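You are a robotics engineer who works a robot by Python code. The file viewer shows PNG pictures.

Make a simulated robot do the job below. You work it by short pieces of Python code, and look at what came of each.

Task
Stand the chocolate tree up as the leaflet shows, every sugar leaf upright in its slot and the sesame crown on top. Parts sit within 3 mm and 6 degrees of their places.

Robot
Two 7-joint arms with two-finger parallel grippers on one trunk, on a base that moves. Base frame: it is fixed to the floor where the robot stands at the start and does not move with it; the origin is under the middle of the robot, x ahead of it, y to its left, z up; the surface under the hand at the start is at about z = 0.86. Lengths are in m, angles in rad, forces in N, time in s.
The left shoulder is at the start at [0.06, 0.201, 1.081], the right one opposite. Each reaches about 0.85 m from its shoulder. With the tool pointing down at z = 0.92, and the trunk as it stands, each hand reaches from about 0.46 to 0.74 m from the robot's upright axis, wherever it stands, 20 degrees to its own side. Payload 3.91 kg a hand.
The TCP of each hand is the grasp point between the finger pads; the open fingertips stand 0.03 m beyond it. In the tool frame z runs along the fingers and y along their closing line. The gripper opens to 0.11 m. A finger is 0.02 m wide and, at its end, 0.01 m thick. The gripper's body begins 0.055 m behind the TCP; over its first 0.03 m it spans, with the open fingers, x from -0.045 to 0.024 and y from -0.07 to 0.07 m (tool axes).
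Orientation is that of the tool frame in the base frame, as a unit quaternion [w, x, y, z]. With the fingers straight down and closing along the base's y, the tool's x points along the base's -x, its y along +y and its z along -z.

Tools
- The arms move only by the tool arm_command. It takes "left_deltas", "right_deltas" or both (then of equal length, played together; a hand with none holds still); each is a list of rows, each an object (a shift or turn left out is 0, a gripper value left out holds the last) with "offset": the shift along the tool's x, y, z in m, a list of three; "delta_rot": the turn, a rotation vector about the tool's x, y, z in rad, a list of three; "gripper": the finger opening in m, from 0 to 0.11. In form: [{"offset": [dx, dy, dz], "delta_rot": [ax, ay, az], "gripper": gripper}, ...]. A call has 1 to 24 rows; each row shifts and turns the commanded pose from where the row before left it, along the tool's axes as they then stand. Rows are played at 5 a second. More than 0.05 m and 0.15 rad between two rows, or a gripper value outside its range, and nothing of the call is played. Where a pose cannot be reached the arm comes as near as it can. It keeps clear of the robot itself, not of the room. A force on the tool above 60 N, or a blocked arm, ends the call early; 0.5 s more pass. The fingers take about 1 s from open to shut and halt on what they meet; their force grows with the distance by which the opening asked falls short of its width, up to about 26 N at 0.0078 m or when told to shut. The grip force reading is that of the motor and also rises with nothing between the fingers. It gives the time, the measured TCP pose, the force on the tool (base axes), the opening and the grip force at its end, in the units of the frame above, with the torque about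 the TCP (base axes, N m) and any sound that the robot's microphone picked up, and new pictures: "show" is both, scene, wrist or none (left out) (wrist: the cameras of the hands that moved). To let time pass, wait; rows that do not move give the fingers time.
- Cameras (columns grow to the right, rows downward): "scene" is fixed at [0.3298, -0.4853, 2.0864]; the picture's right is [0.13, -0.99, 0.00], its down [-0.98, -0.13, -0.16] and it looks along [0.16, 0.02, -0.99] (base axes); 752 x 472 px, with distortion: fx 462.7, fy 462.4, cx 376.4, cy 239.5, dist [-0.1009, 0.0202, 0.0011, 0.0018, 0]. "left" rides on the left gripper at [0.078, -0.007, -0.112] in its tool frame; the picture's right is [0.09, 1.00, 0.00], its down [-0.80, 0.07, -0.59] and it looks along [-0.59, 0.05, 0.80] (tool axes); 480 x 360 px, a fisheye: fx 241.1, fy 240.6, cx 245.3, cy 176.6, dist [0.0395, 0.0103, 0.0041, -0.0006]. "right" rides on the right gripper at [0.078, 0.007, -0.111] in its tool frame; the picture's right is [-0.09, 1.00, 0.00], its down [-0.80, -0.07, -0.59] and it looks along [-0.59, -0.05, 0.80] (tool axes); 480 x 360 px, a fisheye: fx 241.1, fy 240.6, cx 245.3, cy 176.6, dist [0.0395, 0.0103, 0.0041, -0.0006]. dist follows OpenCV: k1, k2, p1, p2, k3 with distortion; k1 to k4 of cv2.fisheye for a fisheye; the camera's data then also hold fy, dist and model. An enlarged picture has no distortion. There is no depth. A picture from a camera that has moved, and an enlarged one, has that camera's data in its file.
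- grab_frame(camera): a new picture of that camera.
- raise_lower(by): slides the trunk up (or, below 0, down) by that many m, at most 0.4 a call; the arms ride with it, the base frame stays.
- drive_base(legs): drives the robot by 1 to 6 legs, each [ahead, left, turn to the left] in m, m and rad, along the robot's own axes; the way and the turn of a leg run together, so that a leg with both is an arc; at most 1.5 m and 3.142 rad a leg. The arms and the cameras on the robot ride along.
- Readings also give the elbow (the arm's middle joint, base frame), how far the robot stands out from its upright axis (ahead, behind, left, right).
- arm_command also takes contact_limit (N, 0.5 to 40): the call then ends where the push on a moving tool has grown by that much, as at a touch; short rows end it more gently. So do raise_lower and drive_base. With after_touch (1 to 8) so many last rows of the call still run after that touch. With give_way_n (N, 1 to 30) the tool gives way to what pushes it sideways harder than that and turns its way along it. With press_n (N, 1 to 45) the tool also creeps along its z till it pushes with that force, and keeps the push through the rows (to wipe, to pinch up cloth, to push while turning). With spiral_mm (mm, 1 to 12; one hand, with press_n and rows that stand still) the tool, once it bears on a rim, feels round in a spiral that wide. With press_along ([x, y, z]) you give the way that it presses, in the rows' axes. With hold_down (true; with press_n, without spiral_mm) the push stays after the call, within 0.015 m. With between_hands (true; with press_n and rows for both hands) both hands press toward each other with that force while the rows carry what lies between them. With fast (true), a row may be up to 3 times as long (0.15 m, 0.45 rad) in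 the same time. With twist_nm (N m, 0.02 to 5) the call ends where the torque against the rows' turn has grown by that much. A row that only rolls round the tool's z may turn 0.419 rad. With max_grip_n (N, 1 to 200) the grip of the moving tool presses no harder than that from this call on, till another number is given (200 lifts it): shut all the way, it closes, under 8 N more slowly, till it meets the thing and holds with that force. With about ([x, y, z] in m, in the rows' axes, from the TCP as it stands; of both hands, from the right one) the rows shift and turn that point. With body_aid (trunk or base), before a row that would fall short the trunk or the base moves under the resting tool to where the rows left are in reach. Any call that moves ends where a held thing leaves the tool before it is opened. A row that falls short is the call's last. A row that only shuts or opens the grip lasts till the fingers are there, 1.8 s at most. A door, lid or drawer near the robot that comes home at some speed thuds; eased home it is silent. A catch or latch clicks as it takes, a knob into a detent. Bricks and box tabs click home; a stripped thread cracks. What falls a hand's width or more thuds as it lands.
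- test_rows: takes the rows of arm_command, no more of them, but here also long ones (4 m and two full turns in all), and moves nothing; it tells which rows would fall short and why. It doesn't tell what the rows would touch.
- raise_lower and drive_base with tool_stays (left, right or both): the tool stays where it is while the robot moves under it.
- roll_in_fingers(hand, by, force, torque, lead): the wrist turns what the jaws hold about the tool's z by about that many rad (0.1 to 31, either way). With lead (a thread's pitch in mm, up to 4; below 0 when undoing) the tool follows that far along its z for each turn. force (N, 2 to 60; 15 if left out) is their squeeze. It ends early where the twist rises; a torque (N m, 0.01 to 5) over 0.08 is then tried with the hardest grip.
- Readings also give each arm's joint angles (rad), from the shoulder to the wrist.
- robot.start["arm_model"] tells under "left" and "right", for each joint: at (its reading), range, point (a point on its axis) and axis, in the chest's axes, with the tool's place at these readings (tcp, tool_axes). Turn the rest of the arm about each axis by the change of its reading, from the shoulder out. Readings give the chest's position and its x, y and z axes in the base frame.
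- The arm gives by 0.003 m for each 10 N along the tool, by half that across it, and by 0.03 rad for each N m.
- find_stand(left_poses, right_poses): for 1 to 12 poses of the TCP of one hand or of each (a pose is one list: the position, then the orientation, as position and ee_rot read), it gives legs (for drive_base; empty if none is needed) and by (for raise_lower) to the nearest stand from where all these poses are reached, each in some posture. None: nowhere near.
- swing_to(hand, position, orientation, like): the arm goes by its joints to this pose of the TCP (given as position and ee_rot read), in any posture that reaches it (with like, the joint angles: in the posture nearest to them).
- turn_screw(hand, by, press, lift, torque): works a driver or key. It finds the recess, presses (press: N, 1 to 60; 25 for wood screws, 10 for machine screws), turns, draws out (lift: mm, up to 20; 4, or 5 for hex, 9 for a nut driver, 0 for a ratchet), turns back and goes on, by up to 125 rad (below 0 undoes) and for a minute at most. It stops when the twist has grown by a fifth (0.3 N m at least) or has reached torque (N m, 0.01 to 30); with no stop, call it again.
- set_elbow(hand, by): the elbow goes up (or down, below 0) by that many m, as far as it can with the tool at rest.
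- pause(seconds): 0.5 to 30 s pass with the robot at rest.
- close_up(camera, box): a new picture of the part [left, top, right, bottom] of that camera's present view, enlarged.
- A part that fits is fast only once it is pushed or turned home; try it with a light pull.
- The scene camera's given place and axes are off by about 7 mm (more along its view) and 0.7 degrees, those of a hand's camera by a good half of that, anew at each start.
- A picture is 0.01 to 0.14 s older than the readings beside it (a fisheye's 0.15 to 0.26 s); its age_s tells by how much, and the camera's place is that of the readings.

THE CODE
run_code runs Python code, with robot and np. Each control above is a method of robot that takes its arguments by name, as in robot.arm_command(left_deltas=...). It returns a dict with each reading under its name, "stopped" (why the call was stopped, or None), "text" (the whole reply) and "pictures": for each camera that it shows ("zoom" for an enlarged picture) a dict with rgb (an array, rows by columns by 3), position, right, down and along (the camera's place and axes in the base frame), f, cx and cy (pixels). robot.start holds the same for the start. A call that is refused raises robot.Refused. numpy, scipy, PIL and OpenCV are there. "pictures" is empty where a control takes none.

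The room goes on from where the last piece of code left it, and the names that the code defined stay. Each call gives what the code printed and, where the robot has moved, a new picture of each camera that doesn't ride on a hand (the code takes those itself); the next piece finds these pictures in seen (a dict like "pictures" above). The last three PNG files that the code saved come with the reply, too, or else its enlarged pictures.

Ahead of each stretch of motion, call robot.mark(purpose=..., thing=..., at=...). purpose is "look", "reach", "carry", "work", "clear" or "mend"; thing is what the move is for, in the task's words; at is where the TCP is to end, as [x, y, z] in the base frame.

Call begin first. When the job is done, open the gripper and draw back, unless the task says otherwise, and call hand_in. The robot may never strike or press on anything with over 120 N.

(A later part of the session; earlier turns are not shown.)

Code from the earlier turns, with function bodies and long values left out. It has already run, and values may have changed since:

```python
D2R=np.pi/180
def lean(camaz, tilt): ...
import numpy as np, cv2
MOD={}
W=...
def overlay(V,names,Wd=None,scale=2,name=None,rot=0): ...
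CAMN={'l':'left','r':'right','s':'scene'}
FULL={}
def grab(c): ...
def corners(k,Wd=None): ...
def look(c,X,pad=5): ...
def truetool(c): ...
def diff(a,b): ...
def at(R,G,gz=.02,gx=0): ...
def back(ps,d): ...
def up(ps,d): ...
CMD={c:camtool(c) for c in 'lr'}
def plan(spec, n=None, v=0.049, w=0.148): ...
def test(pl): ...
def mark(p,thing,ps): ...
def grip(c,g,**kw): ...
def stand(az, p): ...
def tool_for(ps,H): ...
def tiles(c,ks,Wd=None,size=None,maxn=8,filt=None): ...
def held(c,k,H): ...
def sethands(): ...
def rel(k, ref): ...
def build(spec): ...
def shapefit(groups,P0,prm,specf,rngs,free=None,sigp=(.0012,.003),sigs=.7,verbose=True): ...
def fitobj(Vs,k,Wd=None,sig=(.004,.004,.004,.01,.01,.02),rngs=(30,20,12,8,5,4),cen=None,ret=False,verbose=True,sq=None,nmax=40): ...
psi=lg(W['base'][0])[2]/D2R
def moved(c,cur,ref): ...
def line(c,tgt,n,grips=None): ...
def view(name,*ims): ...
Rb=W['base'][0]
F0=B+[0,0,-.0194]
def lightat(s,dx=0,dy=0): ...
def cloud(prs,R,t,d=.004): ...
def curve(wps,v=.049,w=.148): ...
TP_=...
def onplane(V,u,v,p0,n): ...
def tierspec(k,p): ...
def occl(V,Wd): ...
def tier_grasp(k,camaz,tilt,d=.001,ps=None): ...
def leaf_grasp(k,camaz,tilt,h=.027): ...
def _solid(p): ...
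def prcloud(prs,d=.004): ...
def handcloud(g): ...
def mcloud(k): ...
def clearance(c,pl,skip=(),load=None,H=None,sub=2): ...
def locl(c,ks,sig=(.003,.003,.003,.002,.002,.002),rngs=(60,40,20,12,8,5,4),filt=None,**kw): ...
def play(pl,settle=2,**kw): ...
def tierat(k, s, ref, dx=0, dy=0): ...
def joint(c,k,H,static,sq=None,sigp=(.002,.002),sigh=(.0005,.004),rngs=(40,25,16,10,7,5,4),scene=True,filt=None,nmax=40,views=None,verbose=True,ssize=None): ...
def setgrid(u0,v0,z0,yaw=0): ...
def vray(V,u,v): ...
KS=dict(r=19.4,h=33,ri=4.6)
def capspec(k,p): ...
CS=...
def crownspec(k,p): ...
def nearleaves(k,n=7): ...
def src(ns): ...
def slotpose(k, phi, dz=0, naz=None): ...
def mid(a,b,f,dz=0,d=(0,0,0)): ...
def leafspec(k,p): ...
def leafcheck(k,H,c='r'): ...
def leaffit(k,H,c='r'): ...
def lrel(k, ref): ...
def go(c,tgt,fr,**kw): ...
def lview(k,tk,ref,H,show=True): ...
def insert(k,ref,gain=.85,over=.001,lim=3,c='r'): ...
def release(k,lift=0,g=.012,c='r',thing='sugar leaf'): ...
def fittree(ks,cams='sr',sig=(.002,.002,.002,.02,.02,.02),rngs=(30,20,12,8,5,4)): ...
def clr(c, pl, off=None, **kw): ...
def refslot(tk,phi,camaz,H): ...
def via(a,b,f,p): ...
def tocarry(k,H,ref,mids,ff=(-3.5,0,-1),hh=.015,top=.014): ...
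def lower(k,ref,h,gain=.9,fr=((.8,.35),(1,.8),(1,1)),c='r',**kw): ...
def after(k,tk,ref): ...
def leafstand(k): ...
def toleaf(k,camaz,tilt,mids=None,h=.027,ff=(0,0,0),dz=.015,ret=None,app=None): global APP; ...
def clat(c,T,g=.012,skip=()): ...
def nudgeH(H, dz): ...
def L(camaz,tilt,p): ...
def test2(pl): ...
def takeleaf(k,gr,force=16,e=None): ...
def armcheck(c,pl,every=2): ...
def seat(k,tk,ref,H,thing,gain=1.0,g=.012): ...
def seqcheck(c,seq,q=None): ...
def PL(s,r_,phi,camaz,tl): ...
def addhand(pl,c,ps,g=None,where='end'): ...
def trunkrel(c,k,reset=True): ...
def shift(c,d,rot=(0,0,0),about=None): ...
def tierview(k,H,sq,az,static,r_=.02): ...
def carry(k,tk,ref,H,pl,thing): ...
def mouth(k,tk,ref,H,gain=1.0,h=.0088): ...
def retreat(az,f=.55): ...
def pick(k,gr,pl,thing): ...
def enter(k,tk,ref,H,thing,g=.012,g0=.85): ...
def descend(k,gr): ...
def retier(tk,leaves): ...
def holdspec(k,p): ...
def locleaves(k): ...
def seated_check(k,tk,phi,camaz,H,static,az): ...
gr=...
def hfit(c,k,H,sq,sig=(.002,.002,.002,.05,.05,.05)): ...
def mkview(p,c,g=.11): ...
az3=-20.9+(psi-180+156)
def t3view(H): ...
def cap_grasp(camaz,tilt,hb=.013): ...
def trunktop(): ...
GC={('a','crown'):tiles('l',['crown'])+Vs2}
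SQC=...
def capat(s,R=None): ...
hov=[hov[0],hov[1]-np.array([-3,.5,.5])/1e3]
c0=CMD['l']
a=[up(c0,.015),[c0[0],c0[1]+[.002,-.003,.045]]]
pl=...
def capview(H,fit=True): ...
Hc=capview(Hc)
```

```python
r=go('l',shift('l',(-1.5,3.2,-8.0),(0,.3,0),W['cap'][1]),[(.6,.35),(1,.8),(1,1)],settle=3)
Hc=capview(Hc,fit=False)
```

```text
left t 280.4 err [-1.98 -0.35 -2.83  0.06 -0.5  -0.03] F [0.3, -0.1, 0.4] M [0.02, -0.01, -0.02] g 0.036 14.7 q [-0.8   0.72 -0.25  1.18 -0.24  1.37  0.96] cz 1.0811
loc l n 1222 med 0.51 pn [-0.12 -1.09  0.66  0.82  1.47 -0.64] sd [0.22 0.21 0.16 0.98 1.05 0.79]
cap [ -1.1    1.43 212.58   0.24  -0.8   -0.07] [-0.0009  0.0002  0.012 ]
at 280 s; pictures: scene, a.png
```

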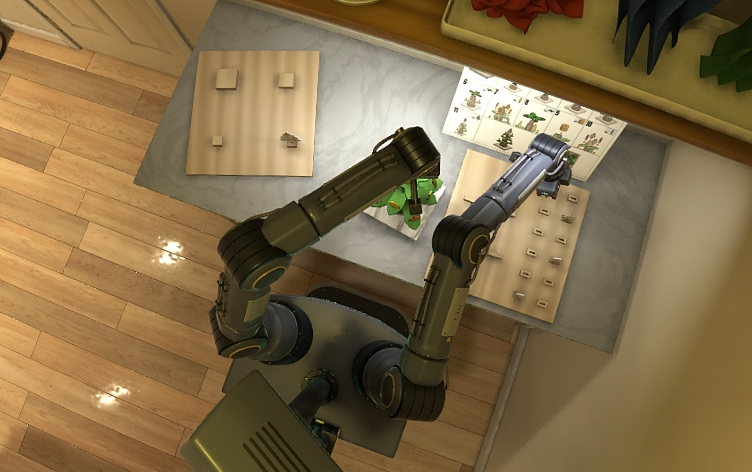

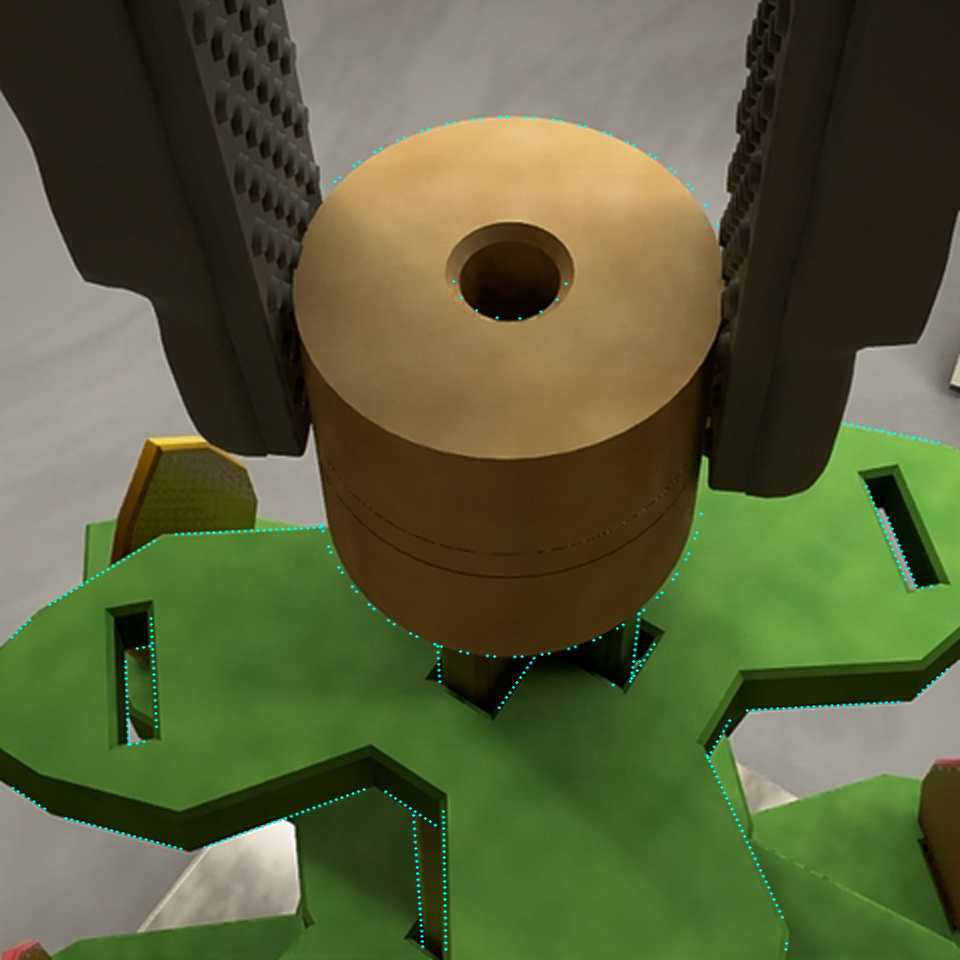

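```python
def gostop(c,tg,fr,**kw):
    a=CMD[c]; r=go(c,tg,fr,**kw)
    if r['stopped']:   # the command lies on the rows' line, about as low as the tool got
        CMD[c]=[tg[0],np.r_[tg[1][:2],np.clip(CMD[c][1][2],tg[1][2],a[1][2])]]
    print('mean F',r.get(CAMN[c]+'_mean force')); return r
r=gostop('l',shift('l',(.7,-1.2,-22.0)),[(.9,.02),(1,.1),(1,.25),(1,.5),(1,.7),(1,.85),(1,1)],contact_limit=3,settle=3)
Hc=capview(Hc)
```

```text
left t 282.4 err [-1.89 -1.3   4.54  0.05 -0.48 -0.04] F [0.4, -0.2, 0.2] M [0.01, 0.02, 0.02] g 0.036 14.2 q [-0.79  0.73 -0.25  1.21 -0.24  1.32  0.96] cz 1.0811
STOP ["stopped in row 7 (left hand): the force on the tool changed by as much as was asked; the commanded pose now lies on the row's line, as far along as the tool got"]
mean F None
loc l n 1209 med 0.58 pn [ 1.34  0.09 -1.68  1.92  1.76 -0.65] sd [0.21 0.19 0.14 0.94 1.04 0.74]
cap {'l': (47, 0.11)} d [-0.02 -0.01  0.02] [ 0.04 -0.14  0.  ] sd [0.15 0.09 0.21] [0.21 0.23 0.01] [-0.035]
cap [  0.98   0.8  195.64   0.36  -0.89  -0.08] [-0.0009  0.0002  0.012 ]
at 282 s; pictures: scene, a.png
```

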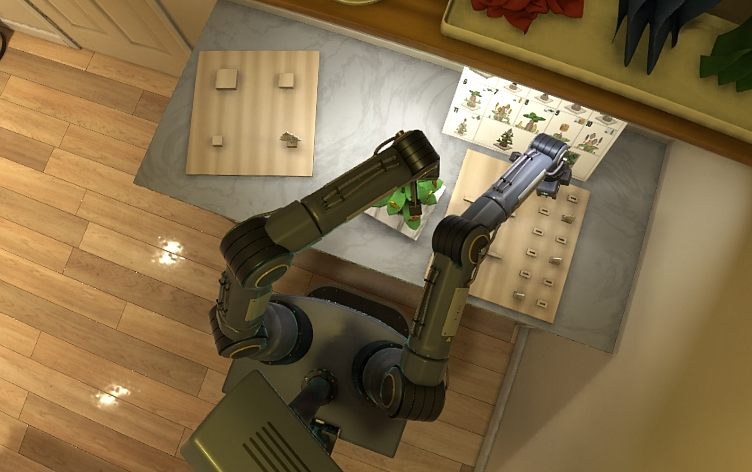

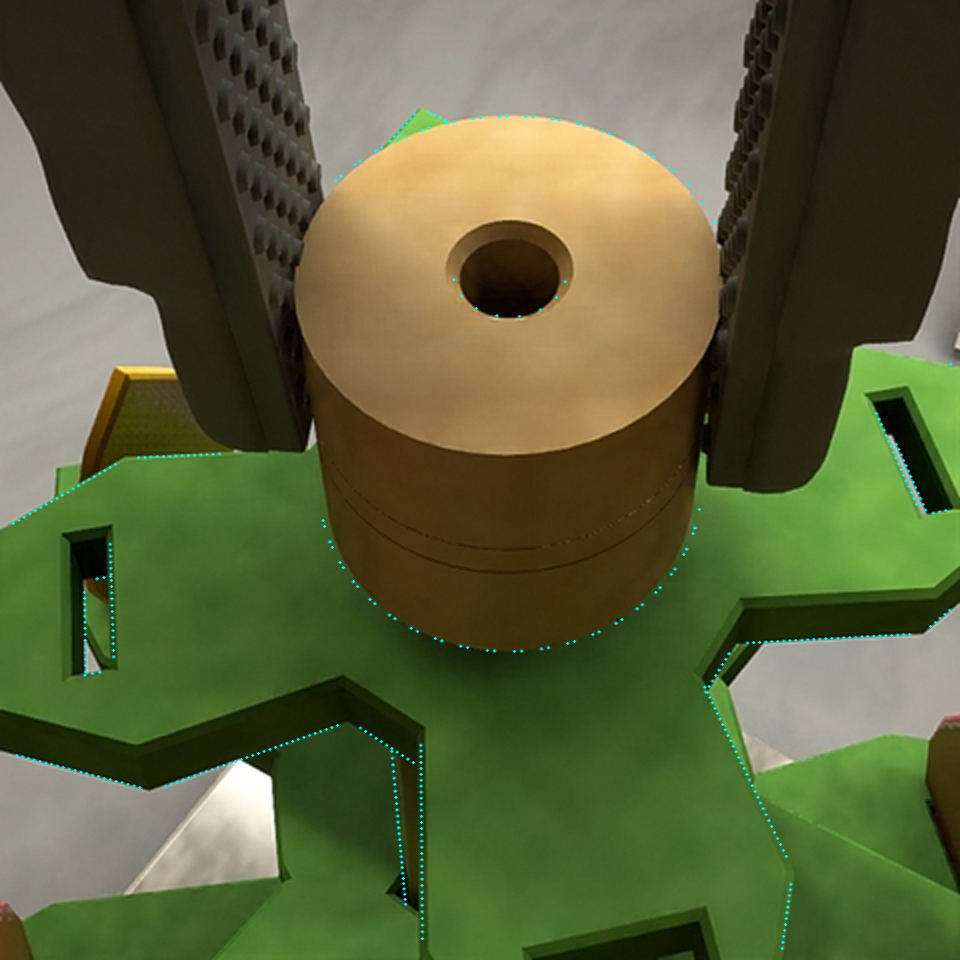

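```python
mark('clear','cap',up(CMD['l'],.05)); r=grip('l',.06)
grab('l'); sethands(); Vt=locl('l',['t3','t2'],rngs=(30,16,10,7,5,4),maxn=10)
W['cap']=[np.eye(3),W['cap'][1]]; Vw=tiles('l',['cap'],size=200); W['cap']=fitobj(Vw,'cap',sig=(.001,.001,.001,.01,.01,.0001),rngs=(25,16,10,7,5,4)); print(rel('cap',capat(0)))
view('a',overlay(look('l',np.vstack([corners('cap'),corners('t3')]),pad=5),['cap','t3','t2'],scale=2,rot=2))
res=shapefit(GC,{('a','crown'):W['crown']},CS,crownspec,(10,7,5,4),sigp=(.0006,.006),sigs=.5); W['crown']=res[('a','crown')]; print(W['crown'][1],W['crown'][0].round(3))
def crown_grasp(tilt,h=.030):
    n=W['crown'][0][:,2]; a=np.arctan2(n[1],n[0])/D2R+90; a+=180*np.round((108-a)/180); return at(lean(a,tilt),W['crown'][1]+[0,0,h],.020)
for tl in (20,30):
    g=crown_grasp(tl); H_=[g[0].T@W['crown'][0],g[0].T@(W['crown'][1]-g[1])]; T=tool_for(stand(180+psi,F0+[0,0,.245]),H_)
    seqcheck('l',[('pre',up(g,.045)),('pick',g),('hover',up(T,.035)),('place',T),('back',back(T,.06))])
```

```text
grip 283.1 0.0603 0.1 [0.2, -0.4, 0.0] None
loc l n 1195 med 0.56 pn [ 1.35  0.14 -1.92  2.08  2.15 -0.3 ] sd [0.2  0.19 0.14 0.95 1.   0.72]
cap {'l': (56, 0.43)} d [ 0.56 -0.   -0.75] [ 0.43 -0.4   0.  ] sd [0.14 0.08 0.18] [0.26 0.3  0.01] 
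[  1.44   0.75 194.89   0.49  -0.32   0.  ]
('a', 'crown') 831 med 0.43 [ 0.   0.  -0.1  0.7 -0.  -4.3]
{'hb': -11.05, 'wb': 6.0, 'hc': -6.07, 'wc': 23.68, 'h0': 0.58, 'w0': 30.17, 'n1h': 8.72, 'n1w': 18.65, 'h1': 17.66, 'w1': 24.3, 'n2h': 27.44, 'n2w': 12.57, 'h2': 35.51, 'w2': 15.49, 'n3h': 44.43, 'n3w': 5.79, 'tip': 58.43, 'T': 1.51}
[ 0.7606 -0.0215  0.8949] [[-0.    -0.314 -0.95 ]
 [-0.     0.95  -0.314]
 [ 1.     0.    -0.   ]]
pre        err   0.0 margin 0.94 j6 path 0.73 [ 0.32  0.61  0.06  1.35 -0.03  1.06 -1.53] elbow [0.46 0.03 1.32]
pick       err   0.0 margin 1.04 j6 path 0.85 [ 0.37  0.68  0.1   1.39 -0.05  0.96 -1.54] elbow [0.47 0.04 1.3 ]
hover      err   0.0 margin 0.44 j6 path 0.44 [-0.38  0.69  0.29  0.95 -0.15  1.57 -1.11] elbow [ 0.47 -0.11  1.35]
place      err   0.0 margin 0.55 j6 path 0.29 [-0.37  0.68  0.24  1.07 -0.13  1.46 -1.14] elbow [ 0.47 -0.11  1.35]
back       err   0.0 margin 0.36 j6 path 0.24 [-0.4   0.67  0.2   0.88 -0.1   1.64 -1.16] elbow [ 0.47 -0.11  1.36]
pre        err   0.0 margin 0.94 j6 path 0.75 [ 0.44  0.62  0.13  1.35  0.14  1.07 -1.68] elbow [0.45 0.05 1.31]
pick       err   0.0 margin 1.03 j6 path 0.85 [ 0.51  0.7   0.19  1.38  0.09  0.97 -1.69] elbow [0.46 0.06 1.29]
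hover      err   0.0 margin 0.54 j6 path 0.54 [-0.24  0.66  0.4   1.03 -0.06  1.47 -1.15] elbow [ 0.47 -0.08  1.35]
place      err   0.0 margin 0.64 j6 path 0.40 [-0.21  0.66  0.39  1.14 -0.05  1.36 -1.19] elbow [ 0.48 -0.08  1.35]
back       err   0.0 margin 0.47 j6 path 0.36 [-0.21  0.64  0.39  0.99 -0.04  1.54 -1.19] elbow [ 0.47 -0.07  1.35]
at 283 s; pictures: scene, a.png
```

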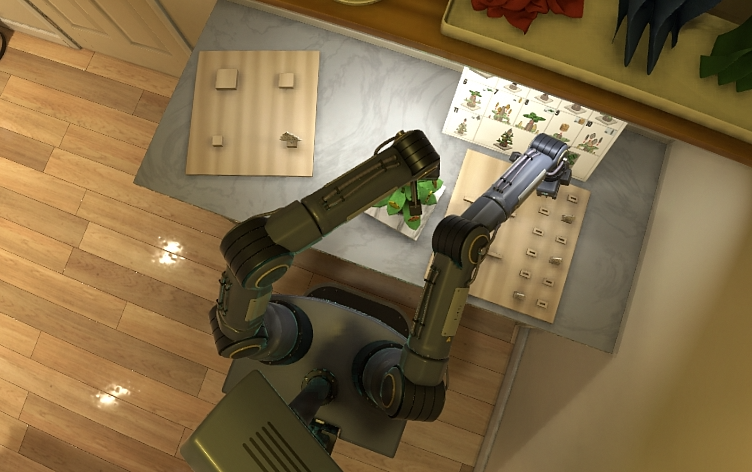

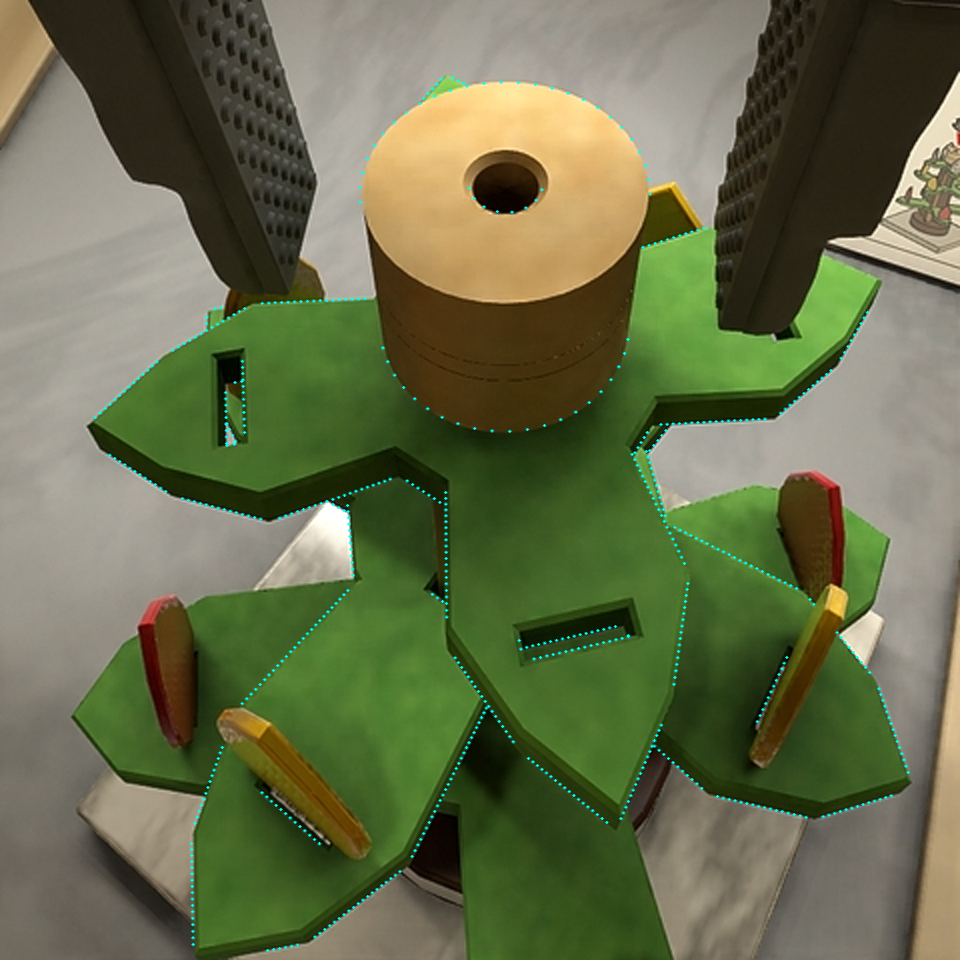

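```python
gk=crown_grasp(28); prek=up(gk,.047); c0=CMD['l']
a=[up(c0,.022),up(c0,.045)]
pl=plan({'l':(a+[via(c0,prek,.25,(.722,-.26,1.17)),via(c0,prek,.85,(.752,-.06,1.07)),up(prek,.028),prek],.016,(.35,.8))})
test(pl); clr('l',pl,off=(0,0,0)); armcheck('l',pl)
```

```text
16 rows: every row is in reach
l 16 cap:10 cap:12 cap:24 cap:31 cap:37 - - - - - - - - crown:35 crown:14 crown:8
arm axis to tree 0.158 shelf 0.144 wall 0.659; joint margin 0.56 (j6) ikerr 0.0000 q [ 0.37  0.62  0.04  1.35  0.16  1.07 -1.68] elbow [0.46 0.03 1.32]
at 283 s; pictures: scene
```

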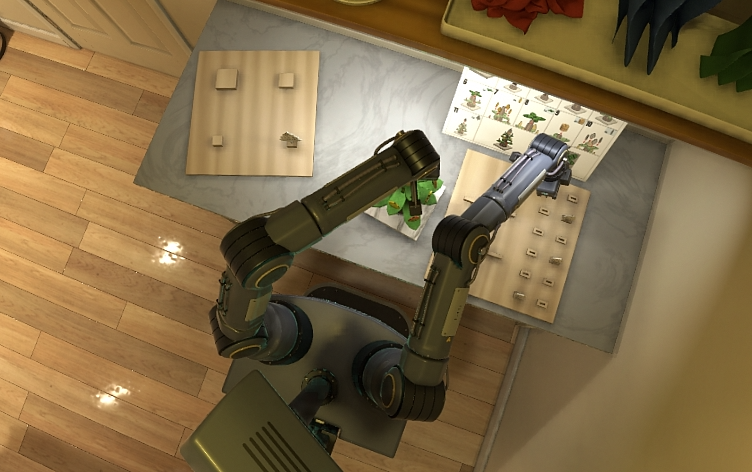

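```python
pl=plan({'l':(a+[via(c0,prek,.25,(.722,-.26,1.17)),via(c0,prek,.85,(.752,-.06,1.075)),up(prek,.034),up(prek,.005)],.016,(.35,.8))})
mark('reach','sesame crown',gk); r=play(pl,settle=3)
retier('t3',[]); print(rel('t3',tierat('t3',0,az3))); retier('t2',['y1','y2','y3','y4']); print(rel('t2',tierat('t2',0,-99.7)))
W['cap']=[np.eye(3),W['cap'][1]]; W['cap']=fitobj(tiles('s',['cap']),'cap',sig=(.001,.001,.0002,.003,.003,.0001),rngs=(16,10,7,5,4)); print(rel('cap',capat(0)))
Vs=look('s',corners('t1'),pad=3); view('b',overlay(Vs,['t1','t2','t3','cap','r1','r2','r3','r4','y1','y2','y3','y4'],scale=2))
locleaves('w1'); e=diff(truetool('r'),gr); print('w1',e)
view('a',overlay(look('r',corners('w1'),pad=40),['w1','hw1'],scale=1.5,rot=2))
tl=25
q=seqcheck('r',[('35',PL(.1895,.044,35,125,tl)),('w2',leaf_grasp('w2',90,tl)),('215',PL(.1895,.044,215,125,tl)),('w3',leaf_grasp('w3',90,tl)),('125',PL(.1895,.044,125,35,tl)),('w4',leaf_grasp('w4',90,tl)),('305',PL(.1895,.044,305,35,tl))])
```

```text
left t 287.8 err [-2.16 -0.25 -0.66  0.05 -0.6  -0.25] F [0.1, -0.5, -0.9] M [-0.05, -0.02, -0.01] g 0.0163 0.1 q [ 0.37  0.6   0.04  1.36  0.16  1.08 -1.69] cz 1.0811
t3 {'s': (288, 0.43)} d [-0.13  0.23  0.01] [ 0.01 -0.    0.02] sd [0.06 0.06 0.1 ] [0.11 0.11 0.07] 
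[  0.98  -0.46 178.67  -0.15   0.04   0.37]
t2 {'s': (232, 0.19)} d [-0.07  0.18  0.  ] [-0.   -0.02  0.01] sd [0.06 0.06 0.1 ] [0.11 0.11 0.06] 
[  0.28  -0.24 118.58   0.03   0.33  -0.84]
cap {'s': (56, 1.15)} d [-0.51 -0.11 -0.06] [ 0.08 -0.18 -0.  ] sd [0.08 0.07 0.2 ] [0.15 0.15 0.01] 
[  0.9    0.53 194.83   0.11  -0.16  -0.  ]
loc r n 975 med 0.90 pn [-1.01  2.49 -1.47  0.34 -1.24 -0.71] sd [0.22 0.29 0.35 1.77 1.28 0.98]
w1 [-0.9   1.64 -0.38  0.03 -0.08  0.17]
35         err   0.0 margin 0.68 j6 path 0.68 [-1.14  1.05 -1.06  1.15  0.11  1.32  1.28] elbow [ 0.39 -0.34  1.33]
w2         err   0.0 margin 0.92 j2 path 0.72 [-0.14  1.14 -1.03  1.03  0.2   0.95  1.16] elbow [ 0.58 -0.54  1.23]
215        err   0.0 margin 0.83 j6 path 0.83 [-1.34  0.83 -1.1   1.54 -0.04  1.17  1.33] elbow [ 0.33 -0.38  1.38]
w3         err   0.0 margin 1.06 j4 path 0.86 [-0.29  0.89 -1.03  1.6   0.03  0.62  1.16] elbow [ 0.52 -0.53  1.31]
125        err   4.9 margin 0.00 j6 path 0.00 [-0.93  1.2  -1.15  0.81  0.49  2.01  2.68] elbow [ 0.46 -0.33  1.28]
w4         err   0.0 margin 0.53 j4 path 0.09 [-0.6   0.75 -1.18  2.12 -0.13  0.37  1.33] elbow [ 0.46 -0.49  1.36]
305        err  15.4 margin 0.00 j6 path 0.00 [-0.72  1.19 -1.11  0.66  0.4   2.01  2.58] elbow [ 0.51 -0.38  1.27]
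at 288 s; pictures: scene, b.png, a.png
```

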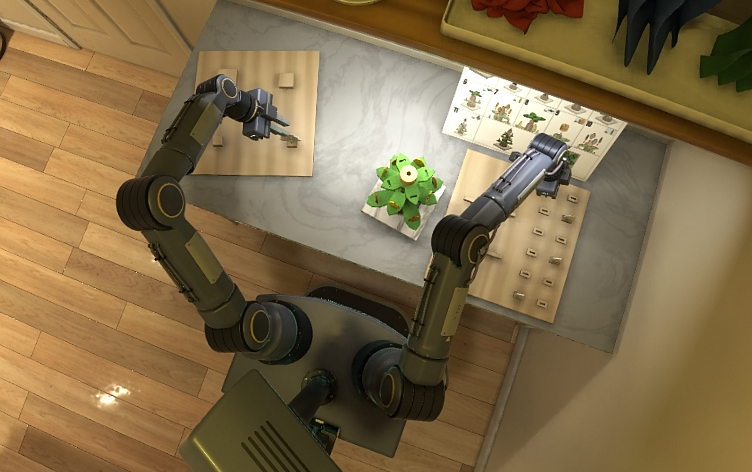

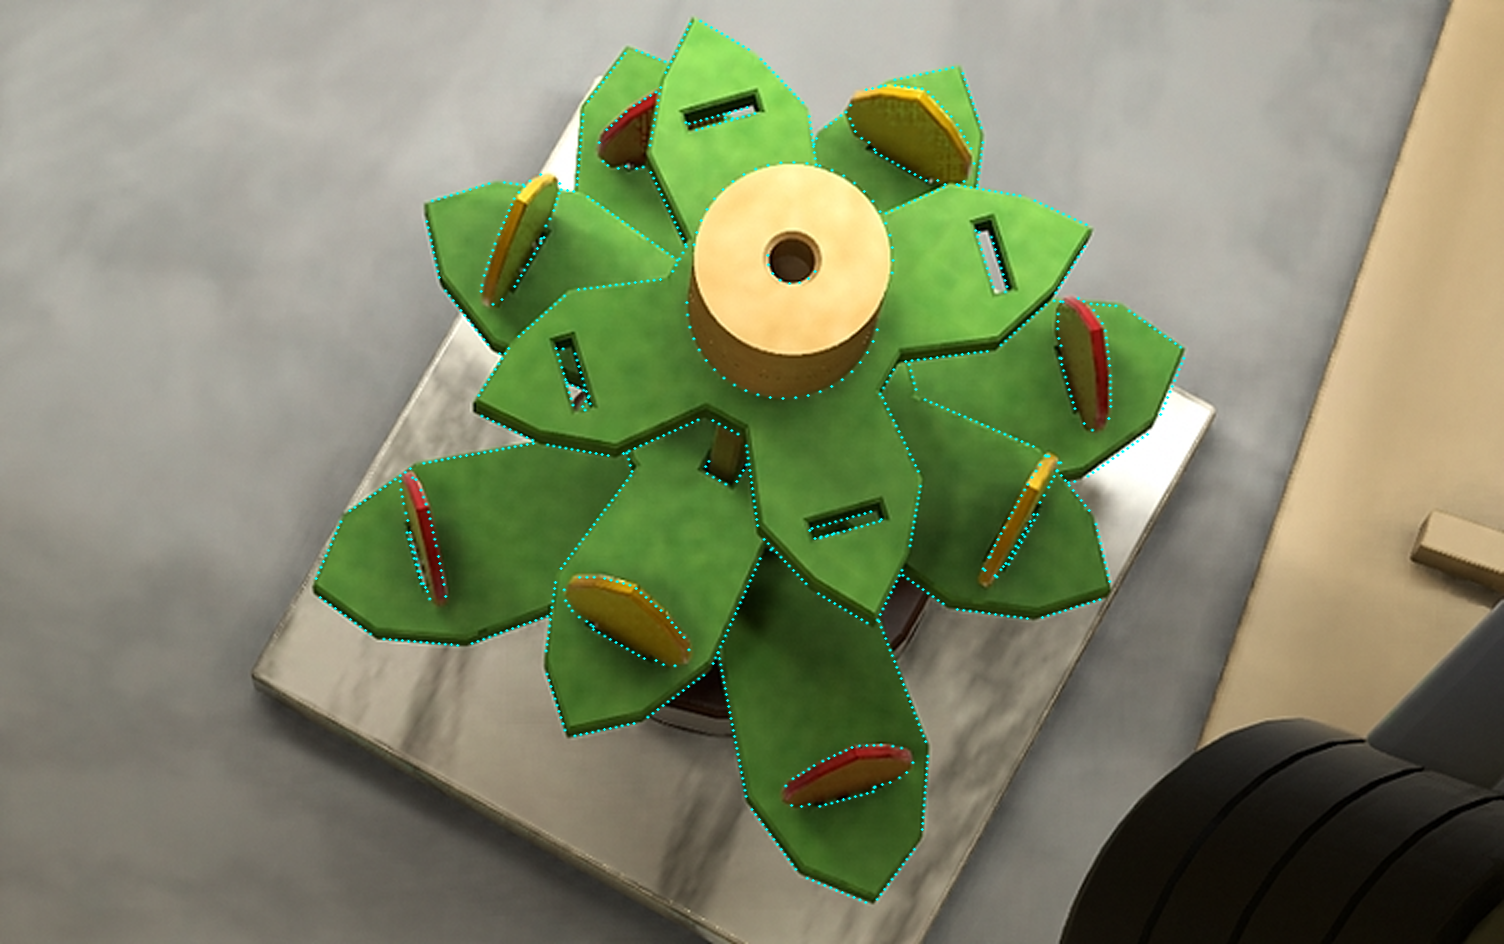

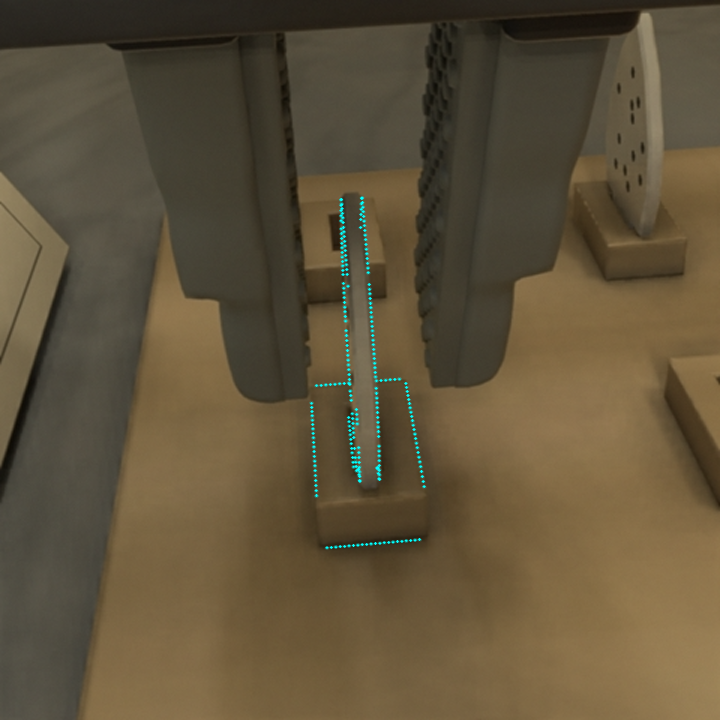

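```python
mark('reach','sesame sugar leaf',gr); H=takeleaf('w1',gr,e=e)
ref=refslot('t3',35,125,H); T=tool_for(ref,H); print(T)
clat('r',T,g=.012,skip=('t3','w1')); clat('r',T,g=.003,skip=('t3','w1')); clat('r',T,g=.016,skip=('t3','w1'))
pl=tocarry('w1',H,ref,lambda a,b:[via(a,b,.1,(.84,-.67,1.03)),via(a,b,.6,(.785,-.47,1.15)),via(a,b,.92,(.775,-.37,1.158))],ff=(-4.5,3,-1.5)); armcheck('r',pl)
view('a',FULL['r']['rgb'])
```

```text
grip 289.2 0.0023 23.3 [-0.4, -1.1, -0.2] None
loc r n 811 med 0.79 pn [ 1.44  2.03 -0.09  1.82  0.33  0.83] sd [0.27 0.3  0.34 1.7  1.49 1.07]
H [0.0101 0.0001 0.0464] [ 0.02 -0.03  0.19] mean F None
[array([[-0.5294,  0.8122,  0.2452],
       [ 0.7352,  0.5834, -0.345 ],
       [-0.4233, -0.0024, -0.906 ]]), array([ 0.7439, -0.3298,  1.1114])]
r 3 cap:2 cap:5 cap:11
r 3 cap:6 cap:8 cap:15
r 3 cap:1 cap:4 cap:9
15 rows: every row is in reach
r 15 hw1:1 hw1:13 hw1:41 - - - - - - t3:54 t3:42 cap:34 cap:18 cap:13 t3:6
arm axis to tree 0.155 shelf 0.080 wall 0.361; joint margin 0.55 (j6) ikerr 0.0000 q [-1.14  1.05 -1.1   1.1   0.14  1.36  1.23] elbow [ 0.39 -0.33  1.33]
at 289 s; pictures: scene, a.png
```

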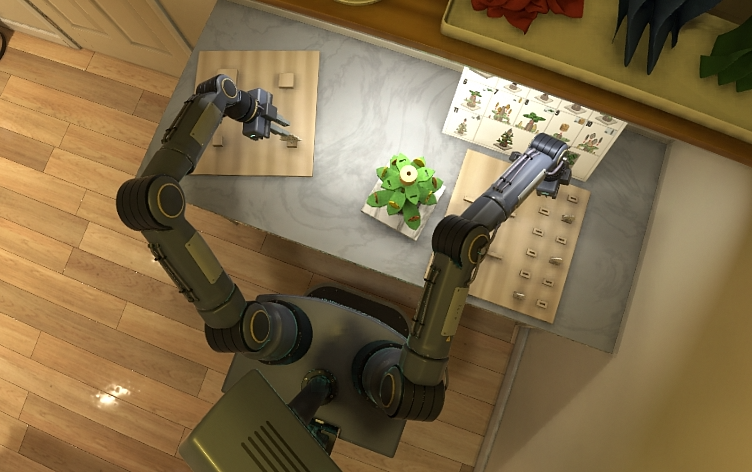

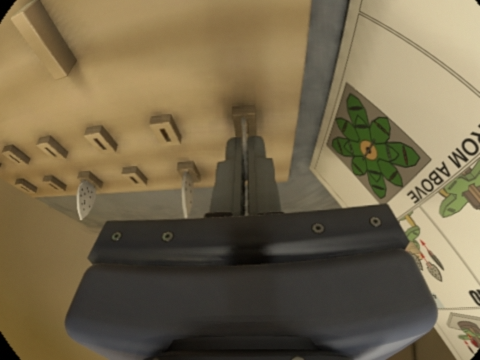

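```python
H=carry('w1','t3',ref,H,pl,'sesame sugar leaf')
view('b',overlay(look('r',np.vstack([corners('cap'),corners('t3')]),pad=5),['cap','t3','w1'],scale=2,rot=2))
```

```text
right t 293.5 err [-2.03  0.19 -2.96 -0.08  0.19  0.37] F [-0.1, -0.6, 0.3] M [-0.01, 0.03, -0.03] g 0.0021 16.0 q [-1.15  1.06 -1.13  1.12  0.17  1.36  1.21] cz 1.0807
loc r n 675 med 1.02 pn [-0.03  3.1  -1.45 -1.96  1.97 -0.45] sd [0.27 0.17 0.28 1.41 1.39 1.03]
across shift -0.11
loc r n 670 med 0.90 pn [ 0.04  3.03 -1.62 -2.37  2.22 -0.68] sd [0.26 0.17 0.27 1.39 1.36 0.97]
rel [-1.25 -2.04 12.3   0.39 -0.01  0.33] [0.68 0.33 0.36]
true-cmd [-1.97  3.29 -4.21 -0.22  0.32  0.33]
at 294 s; pictures: scene, a.png, b.png
```

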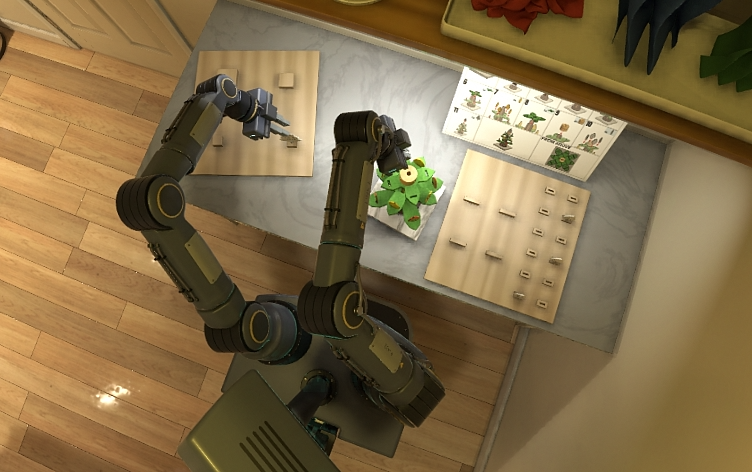

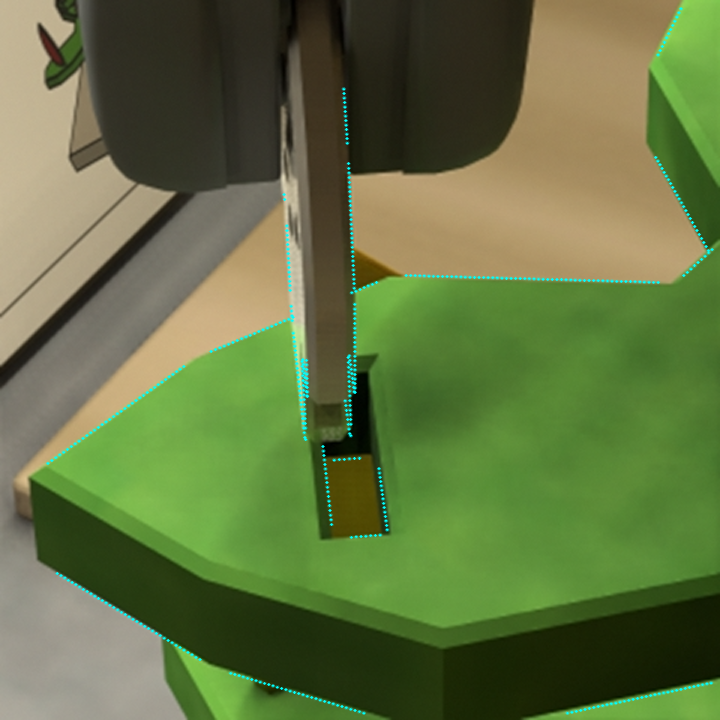

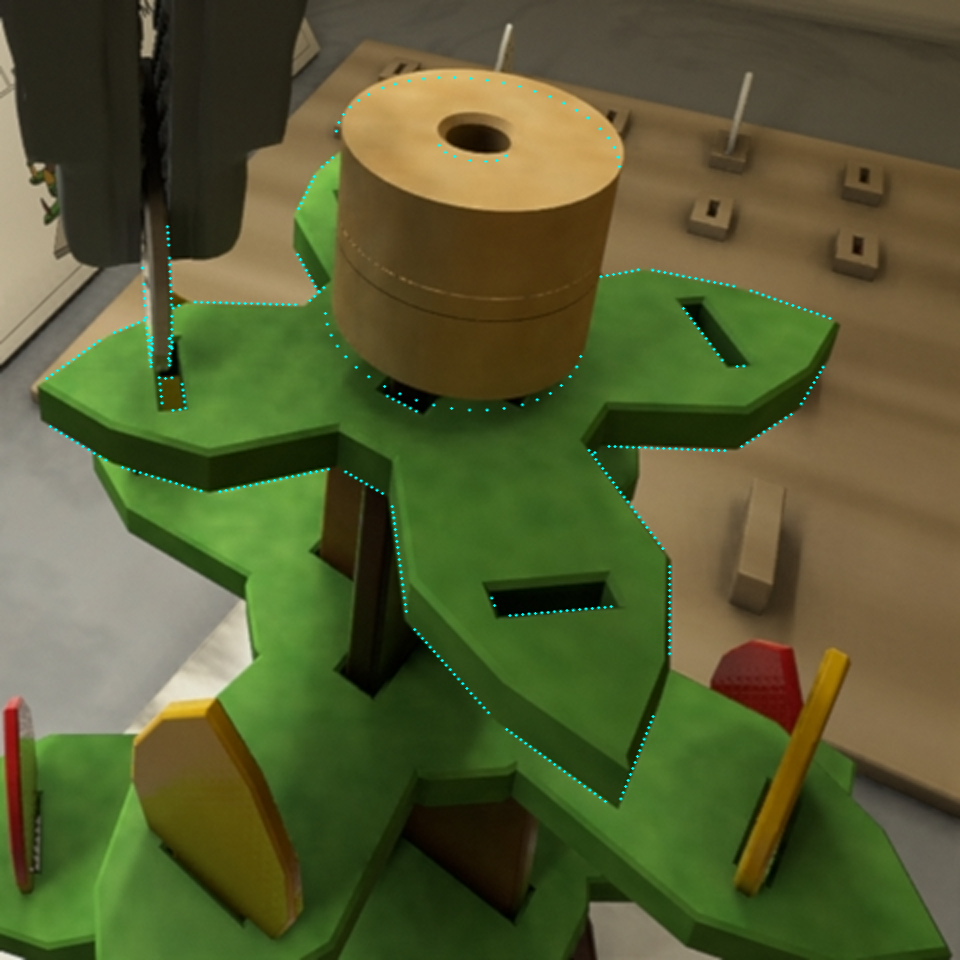

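```python
Vt=tiles('r',['t3'],maxn=10); Vs=tiles('s',['t3'])
p3=TP_['t3']; print(p3)
res=shapefit({('w','t3'):Vt,('s','t3'):Vs},{('w','t3'):W['t3'],('s','t3'):W['t3']},p3,tierspec,(7,5,4,3),free=[n for n in p3 if n not in('L','w')],sigp=(.001,.005),sigs=.3)
retier('t3',[]); print(rel('t3',tierat('t3',0,az3)))
ref=refslot('t3',35,125,H); H=nudgeH(H,.25)
lview('w1','t3',ref,H)
W['cap']=fitobj(tiles('r',['cap'],size=200)+tiles('s',['cap']),'cap',sig=(.001,.001,.002,.01,.01,.0001),rngs=(30,16,10,7,5,4)); print(rel('cap',capat(0)))
```

```text
{'nx': 20.28, 'ny': 13.77, 'ax': 39.98, 'ay': 16.8, 'bx': 54.03, 'by': 9.85, 'tip': 64.9, 'L': 14.15, 'w': 3.95, 'r': 44.01, 'sl': 7.77, 'sw': 2.06, 't': 10.03}
('w', 't3') 718 med 0.31 [ 0.   0.2 -0.   1.7  0.2  0.3]
('s', 't3') 292 med 0.14 [-0.1  0.   0.1  0.8  1.1 -0.1]
{'nx': 20.43, 'ny': 13.93, 'ax': 40.05, 'ay': 16.99, 'bx': 54.09, 'by': 9.96, 'tip': 65.0, 'L': 14.15, 'w': 3.95, 'r': 44.06, 'sl': 7.61, 'sw': 1.9, 't': 9.43}
t3 {'s': (274, 0.13)} d [-0.1   0.03 -0.  ] [ 0.01  0.01 -0.01] sd [0.06 0.05 0.1 ] [0.11 0.11 0.07] 
[  0.88  -0.45 178.67  -0.14   0.05   0.36]
loc r n 670 med 0.37 pn [-0.22  2.83 -1.56 -2.2   1.39 -0.45] sd [0.25 0.16 0.26 1.31 1.29 0.9 ]
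rel [-1.5  -1.84 12.55  0.34  0.03  0.35] [0.39 0.05 0.16]
cap {'r': (46, 0.7), 's': (48, 0.52)} d [-0.56  0.12  1.91] [-0.5  -0.78  0.  ] sd [0.05 0.06 0.06] [0.19 0.2  0.01] 
[  0.08   0.65 196.73  -0.25  -1.02   0.  ]
at 294 s; pictures: a.png
```

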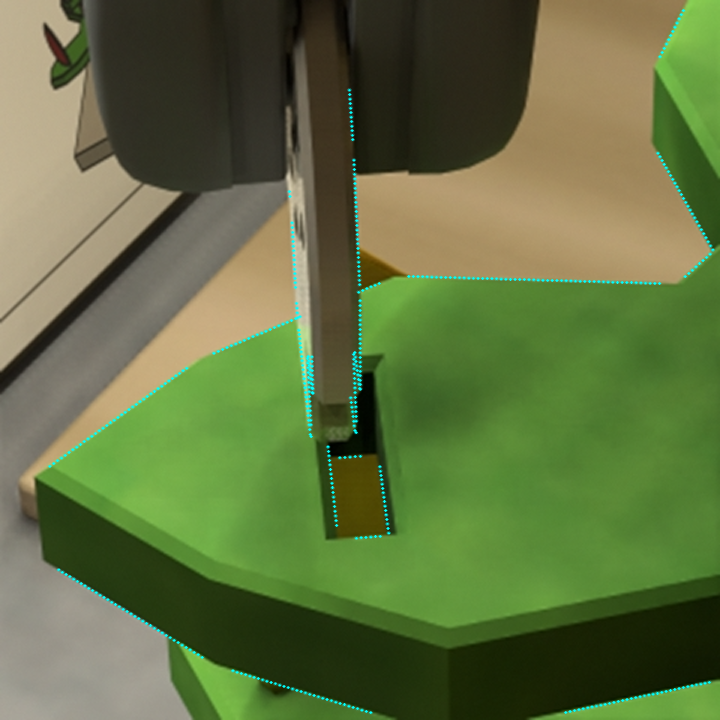

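```python
def enter(k,tk,ref,H,thing,g=.009,g0=.85):
    mouth(k,tk,ref,H,gain=g0,h=.0094); e=lrel(k,ref); ok=abs(e[0])<1.2 and abs(e[1])<.8 and e[2]<10.3
    if not ok and abs(e[0])<3.5 and abs(e[1])<2.6 and e[2]>7.4:
        r=lower(k,ref,.0076,gain=.9,fr=((.9,0),(1,1))); lview(k,tk,ref,H); e=lrel(k,ref); ok=abs(e[0])<1.5 and abs(e[1])<.9
    return seat(k,tk,ref,H,thing,gain=.75,g=g) if ok else False
print(enter('w1','t3',ref,H,'sesame sugar leaf'))
```

```text
right t 294.8 err [-2.36 -0.69 -2.52 -0.31  0.32  0.58] F [0.4, 0.3, -0.5] M [0.02, 0.0, -0.02] g 0.0021 15.8 q [-1.16  1.07 -1.13  1.13  0.17  1.35  1.22] cz 1.0807
loc r n 651 med 0.40 pn [ 0.58  3.4  -1.72 -1.11  1.29 -0.2 ] sd [0.25 0.15 0.26 1.29 1.31 0.96]
rel [-0.76 -0.42  9.59  0.33  0.07  0.37] [0.37 0.04 0.16]
right t 296.2 err [-3.25  0.35 -2.32 -0.25  0.11  0.17] F [0.0, -0.2, -0.2] M [-0.02, -0.02, -0.03] g 0.0021 16.2 q [-1.17  1.07 -1.13  1.16  0.18  1.32  1.23] cz 1.0807
loc r n 617 med 0.46 pn [ 1.19  2.02 -1.27 -1.9   3.16  5.82] sd [0.25 0.14 0.25 1.27 1.31 1.02]
rel [-0.35 -0.35  1.02  0.04  0.08  0.08] [-1.98  0.19  0.16]
released 297.3 0.0113 [-0.4, -0.4, -0.4] None
loc r n 608 med 0.31 pn [ 0.11  1.54 -2.13 -1.79  1.04  2.38] sd [0.24 0.14 0.24 1.25 1.3  0.98]
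stands [ 0.05 -0.21 -0.02  0.37  0.4  -0.72] [-0.63 -0.12 -0.07]
True
at 297 s; pictures: scene, a.png
```

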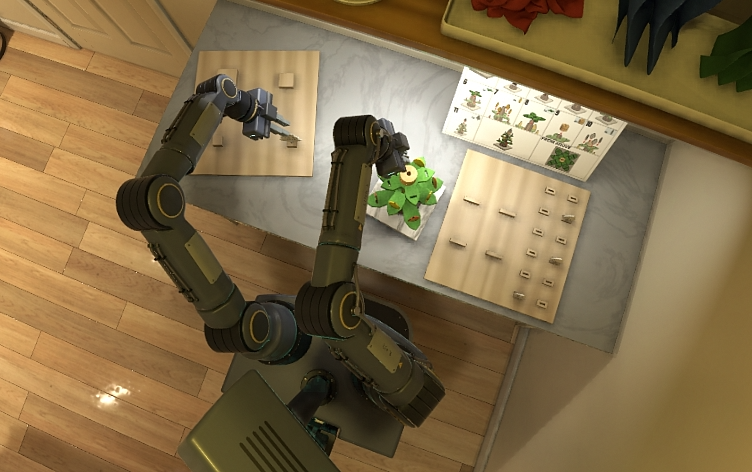

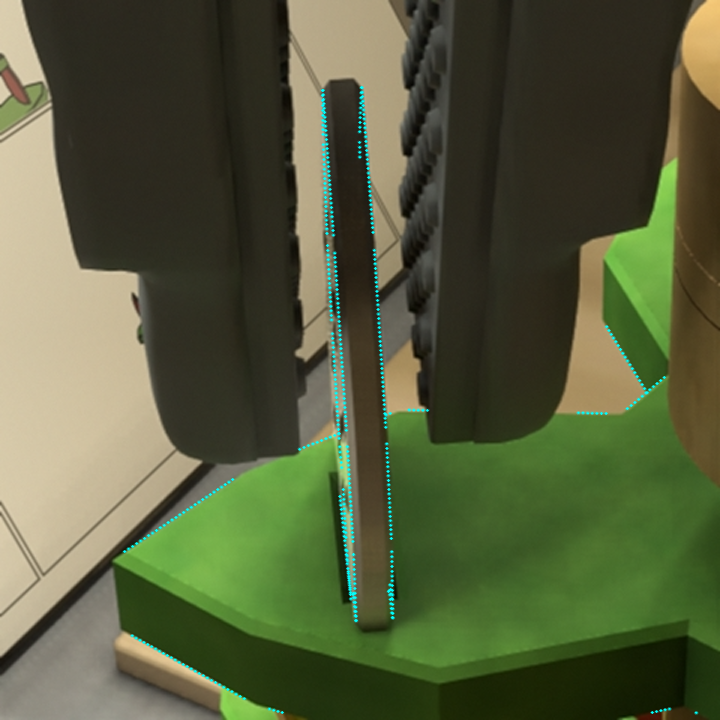

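```python
c0=CMD['r']; print(diff(truetool('r'),c0))
gr,pl=toleaf('w2',90,25,h=.030,ff=(-1.5,2,-1),ret=[up(c0,.02),up(c0,.044)],mids=lambda a,b:[via(a,b,.25,(.765,-.42,1.17)),via(a,b,.9,(.802,-.73,1.03))]); armcheck('r',pl)
```

```text
[-1.67  2.95 -3.25 -0.54  0.38  0.41]
16 rows: every row is in reach
r 16 w1:2 w1:2 w1:14 cap:31 - - - - - - - - - w2:34 w2:16 w2:10
arm axis to tree 0.150 shelf 0.095 wall 0.296; joint margin 0.55 (j6) ikerr 0.0000 q [-0.17  1.12 -1.11  0.98  0.26  1.04  1.11] elbow [ 0.57 -0.53  1.24]
at 297 s; pictures: scene
```

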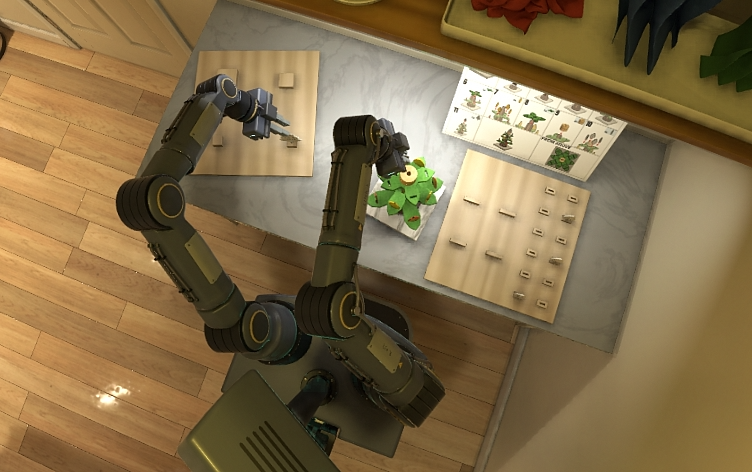

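```python
def ret2(az):
    c0=CMD['r']; d=np.array([np.cos(az*D2R),np.sin(az*D2R),0]); return [up(c0,.02),[c0[0],c0[1]+[0,0,.042]+d*.006],[c0[0],c0[1]+[0,0,.056]+d*.035]]
gr,pl=toleaf('w2',90,25,h=.030,ff=(-1.5,2,-1),ret=ret2(psi-45),mids=lambda a,b:[via(a,b,.25,(.785,-.46,1.155)),via(a,b,.9,(.805,-.73,1.03))]); armcheck('r',pl)
H=pick('w2',gr,pl,'sesame sugar leaf')
retier('t3',['w1']); print(rel('t3',tierat('t3',0,az3)))
ref=refslot('t3',215,125,H); T=tool_for(ref,H); print(T); clat('r',T,g=.009,skip=('t3','w2'))
pl=tocarry('w2',H,ref,lambda a,b:[via(a,b,.1,(.785,-.73,1.04)),via(a,b,.65,(.685,-.50,1.16))],ff=(-3.5,3,-3)); armcheck('r',pl)
Vs=look('s',corners('t1'),pad=3); view('b',overlay(Vs,['t1','t2','t3','cap','r1','r2','r3','r4','y1','y2','y3','y4','w1'],scale=2))
```

```text
16 rows: every row is in reach
r 16 w1:2 w1:2 w1:18 cap:40 - - - - - - - - - w2:34 w2:16 w2:10
arm axis to tree 0.150 shelf 0.093 wall 0.296; joint margin 0.55 (j6) ikerr 0.0000 q [-0.17  1.13 -1.12  0.98  0.27  1.04  1.11] elbow [ 0.57 -0.53  1.24]
right t 301.9 err [-1.92  0.2  -1.48 -0.35  0.26  0.15] F [0.4, 0.5, -0.1] M [-0.02, 0.0, -0.04] g 0.0165 0.0 q [-0.18  1.13 -1.13  1.    0.26  1.03  1.11] cz 1.0807
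loc r n 1214 med 0.57 pn [ 2.04  2.11 -1.34  0.21  0.66  0.24] sd [0.22 0.25 0.18 1.62 1.14 0.65]
pre err [ 1.95  0.4  -1.56 -0.34  0.3   0.17] true-cmd [ 0.45  2.4  -2.56 -0.34  0.3   0.17]
right t 302.9 err [-2.91  0.19 -0.36 -0.39  0.23  0.36] F [-1.2, -0.1, -0.6] M [0.0, 0.02, -0.02] g 0.0165 0.1 q [-0.17  1.16 -1.1   1.04  0.28  0.95  1.12] cz 1.0807
loc r n 1557 med 0.49 pn [ 1.61  2.61 -2.61 -2.14  0.21  0.49] sd [0.18 0.16 0.16 1.38 1.02 0.61]
grasp err [-0.58  0.5  -0.48 -0.18 -0.06  0.23]
grip 303.9 0.0017 24.0 [-0.2, 0.6, 0.1] None
loc r n 1461 med 0.46 pn [ 1.37  2.5  -2.89 -1.2  -0.25 -0.04] sd [0.18 0.16 0.15 1.36 1.03 0.6 ]
H [0.0124 0.0004 0.0487] [0.04 0.16 0.22] mean F [-0.28, 0.18, 0.0]
t3 {'s': (266, 0.12)} d [-0.59 -0.04 -0.  ] [ 0.01  0.02 -0.19] sd [0.06 0.05 0.1 ] [0.11 0.11 0.07] 
[  0.31  -0.59 178.66  -0.14   0.07   0.17]
[array([[-0.5263,  0.8141,  0.2454],
       [ 0.736 ,  0.5807, -0.3481],
       [-0.4259, -0.0026, -0.9048]]), array([ 0.6722, -0.3819,  1.1147])]
r 3 cap:3 cap:6 cap:12
15 rows: every row is in reach
r 15 hw2:1 hw2:13 hw2:43 - - - - - - - - t3:38 cap:22 cap:13 t3:6
arm axis to tree 0.157 shelf 0.132 wall 0.295; joint margin 0.73 (j6) ikerr 0.0000 q [-1.37  0.87 -1.21  1.49  0.05  1.23  1.23] elbow [ 0.32 -0.36  1.37]
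at 304 s; pictures: scene, a.png, b.png
```

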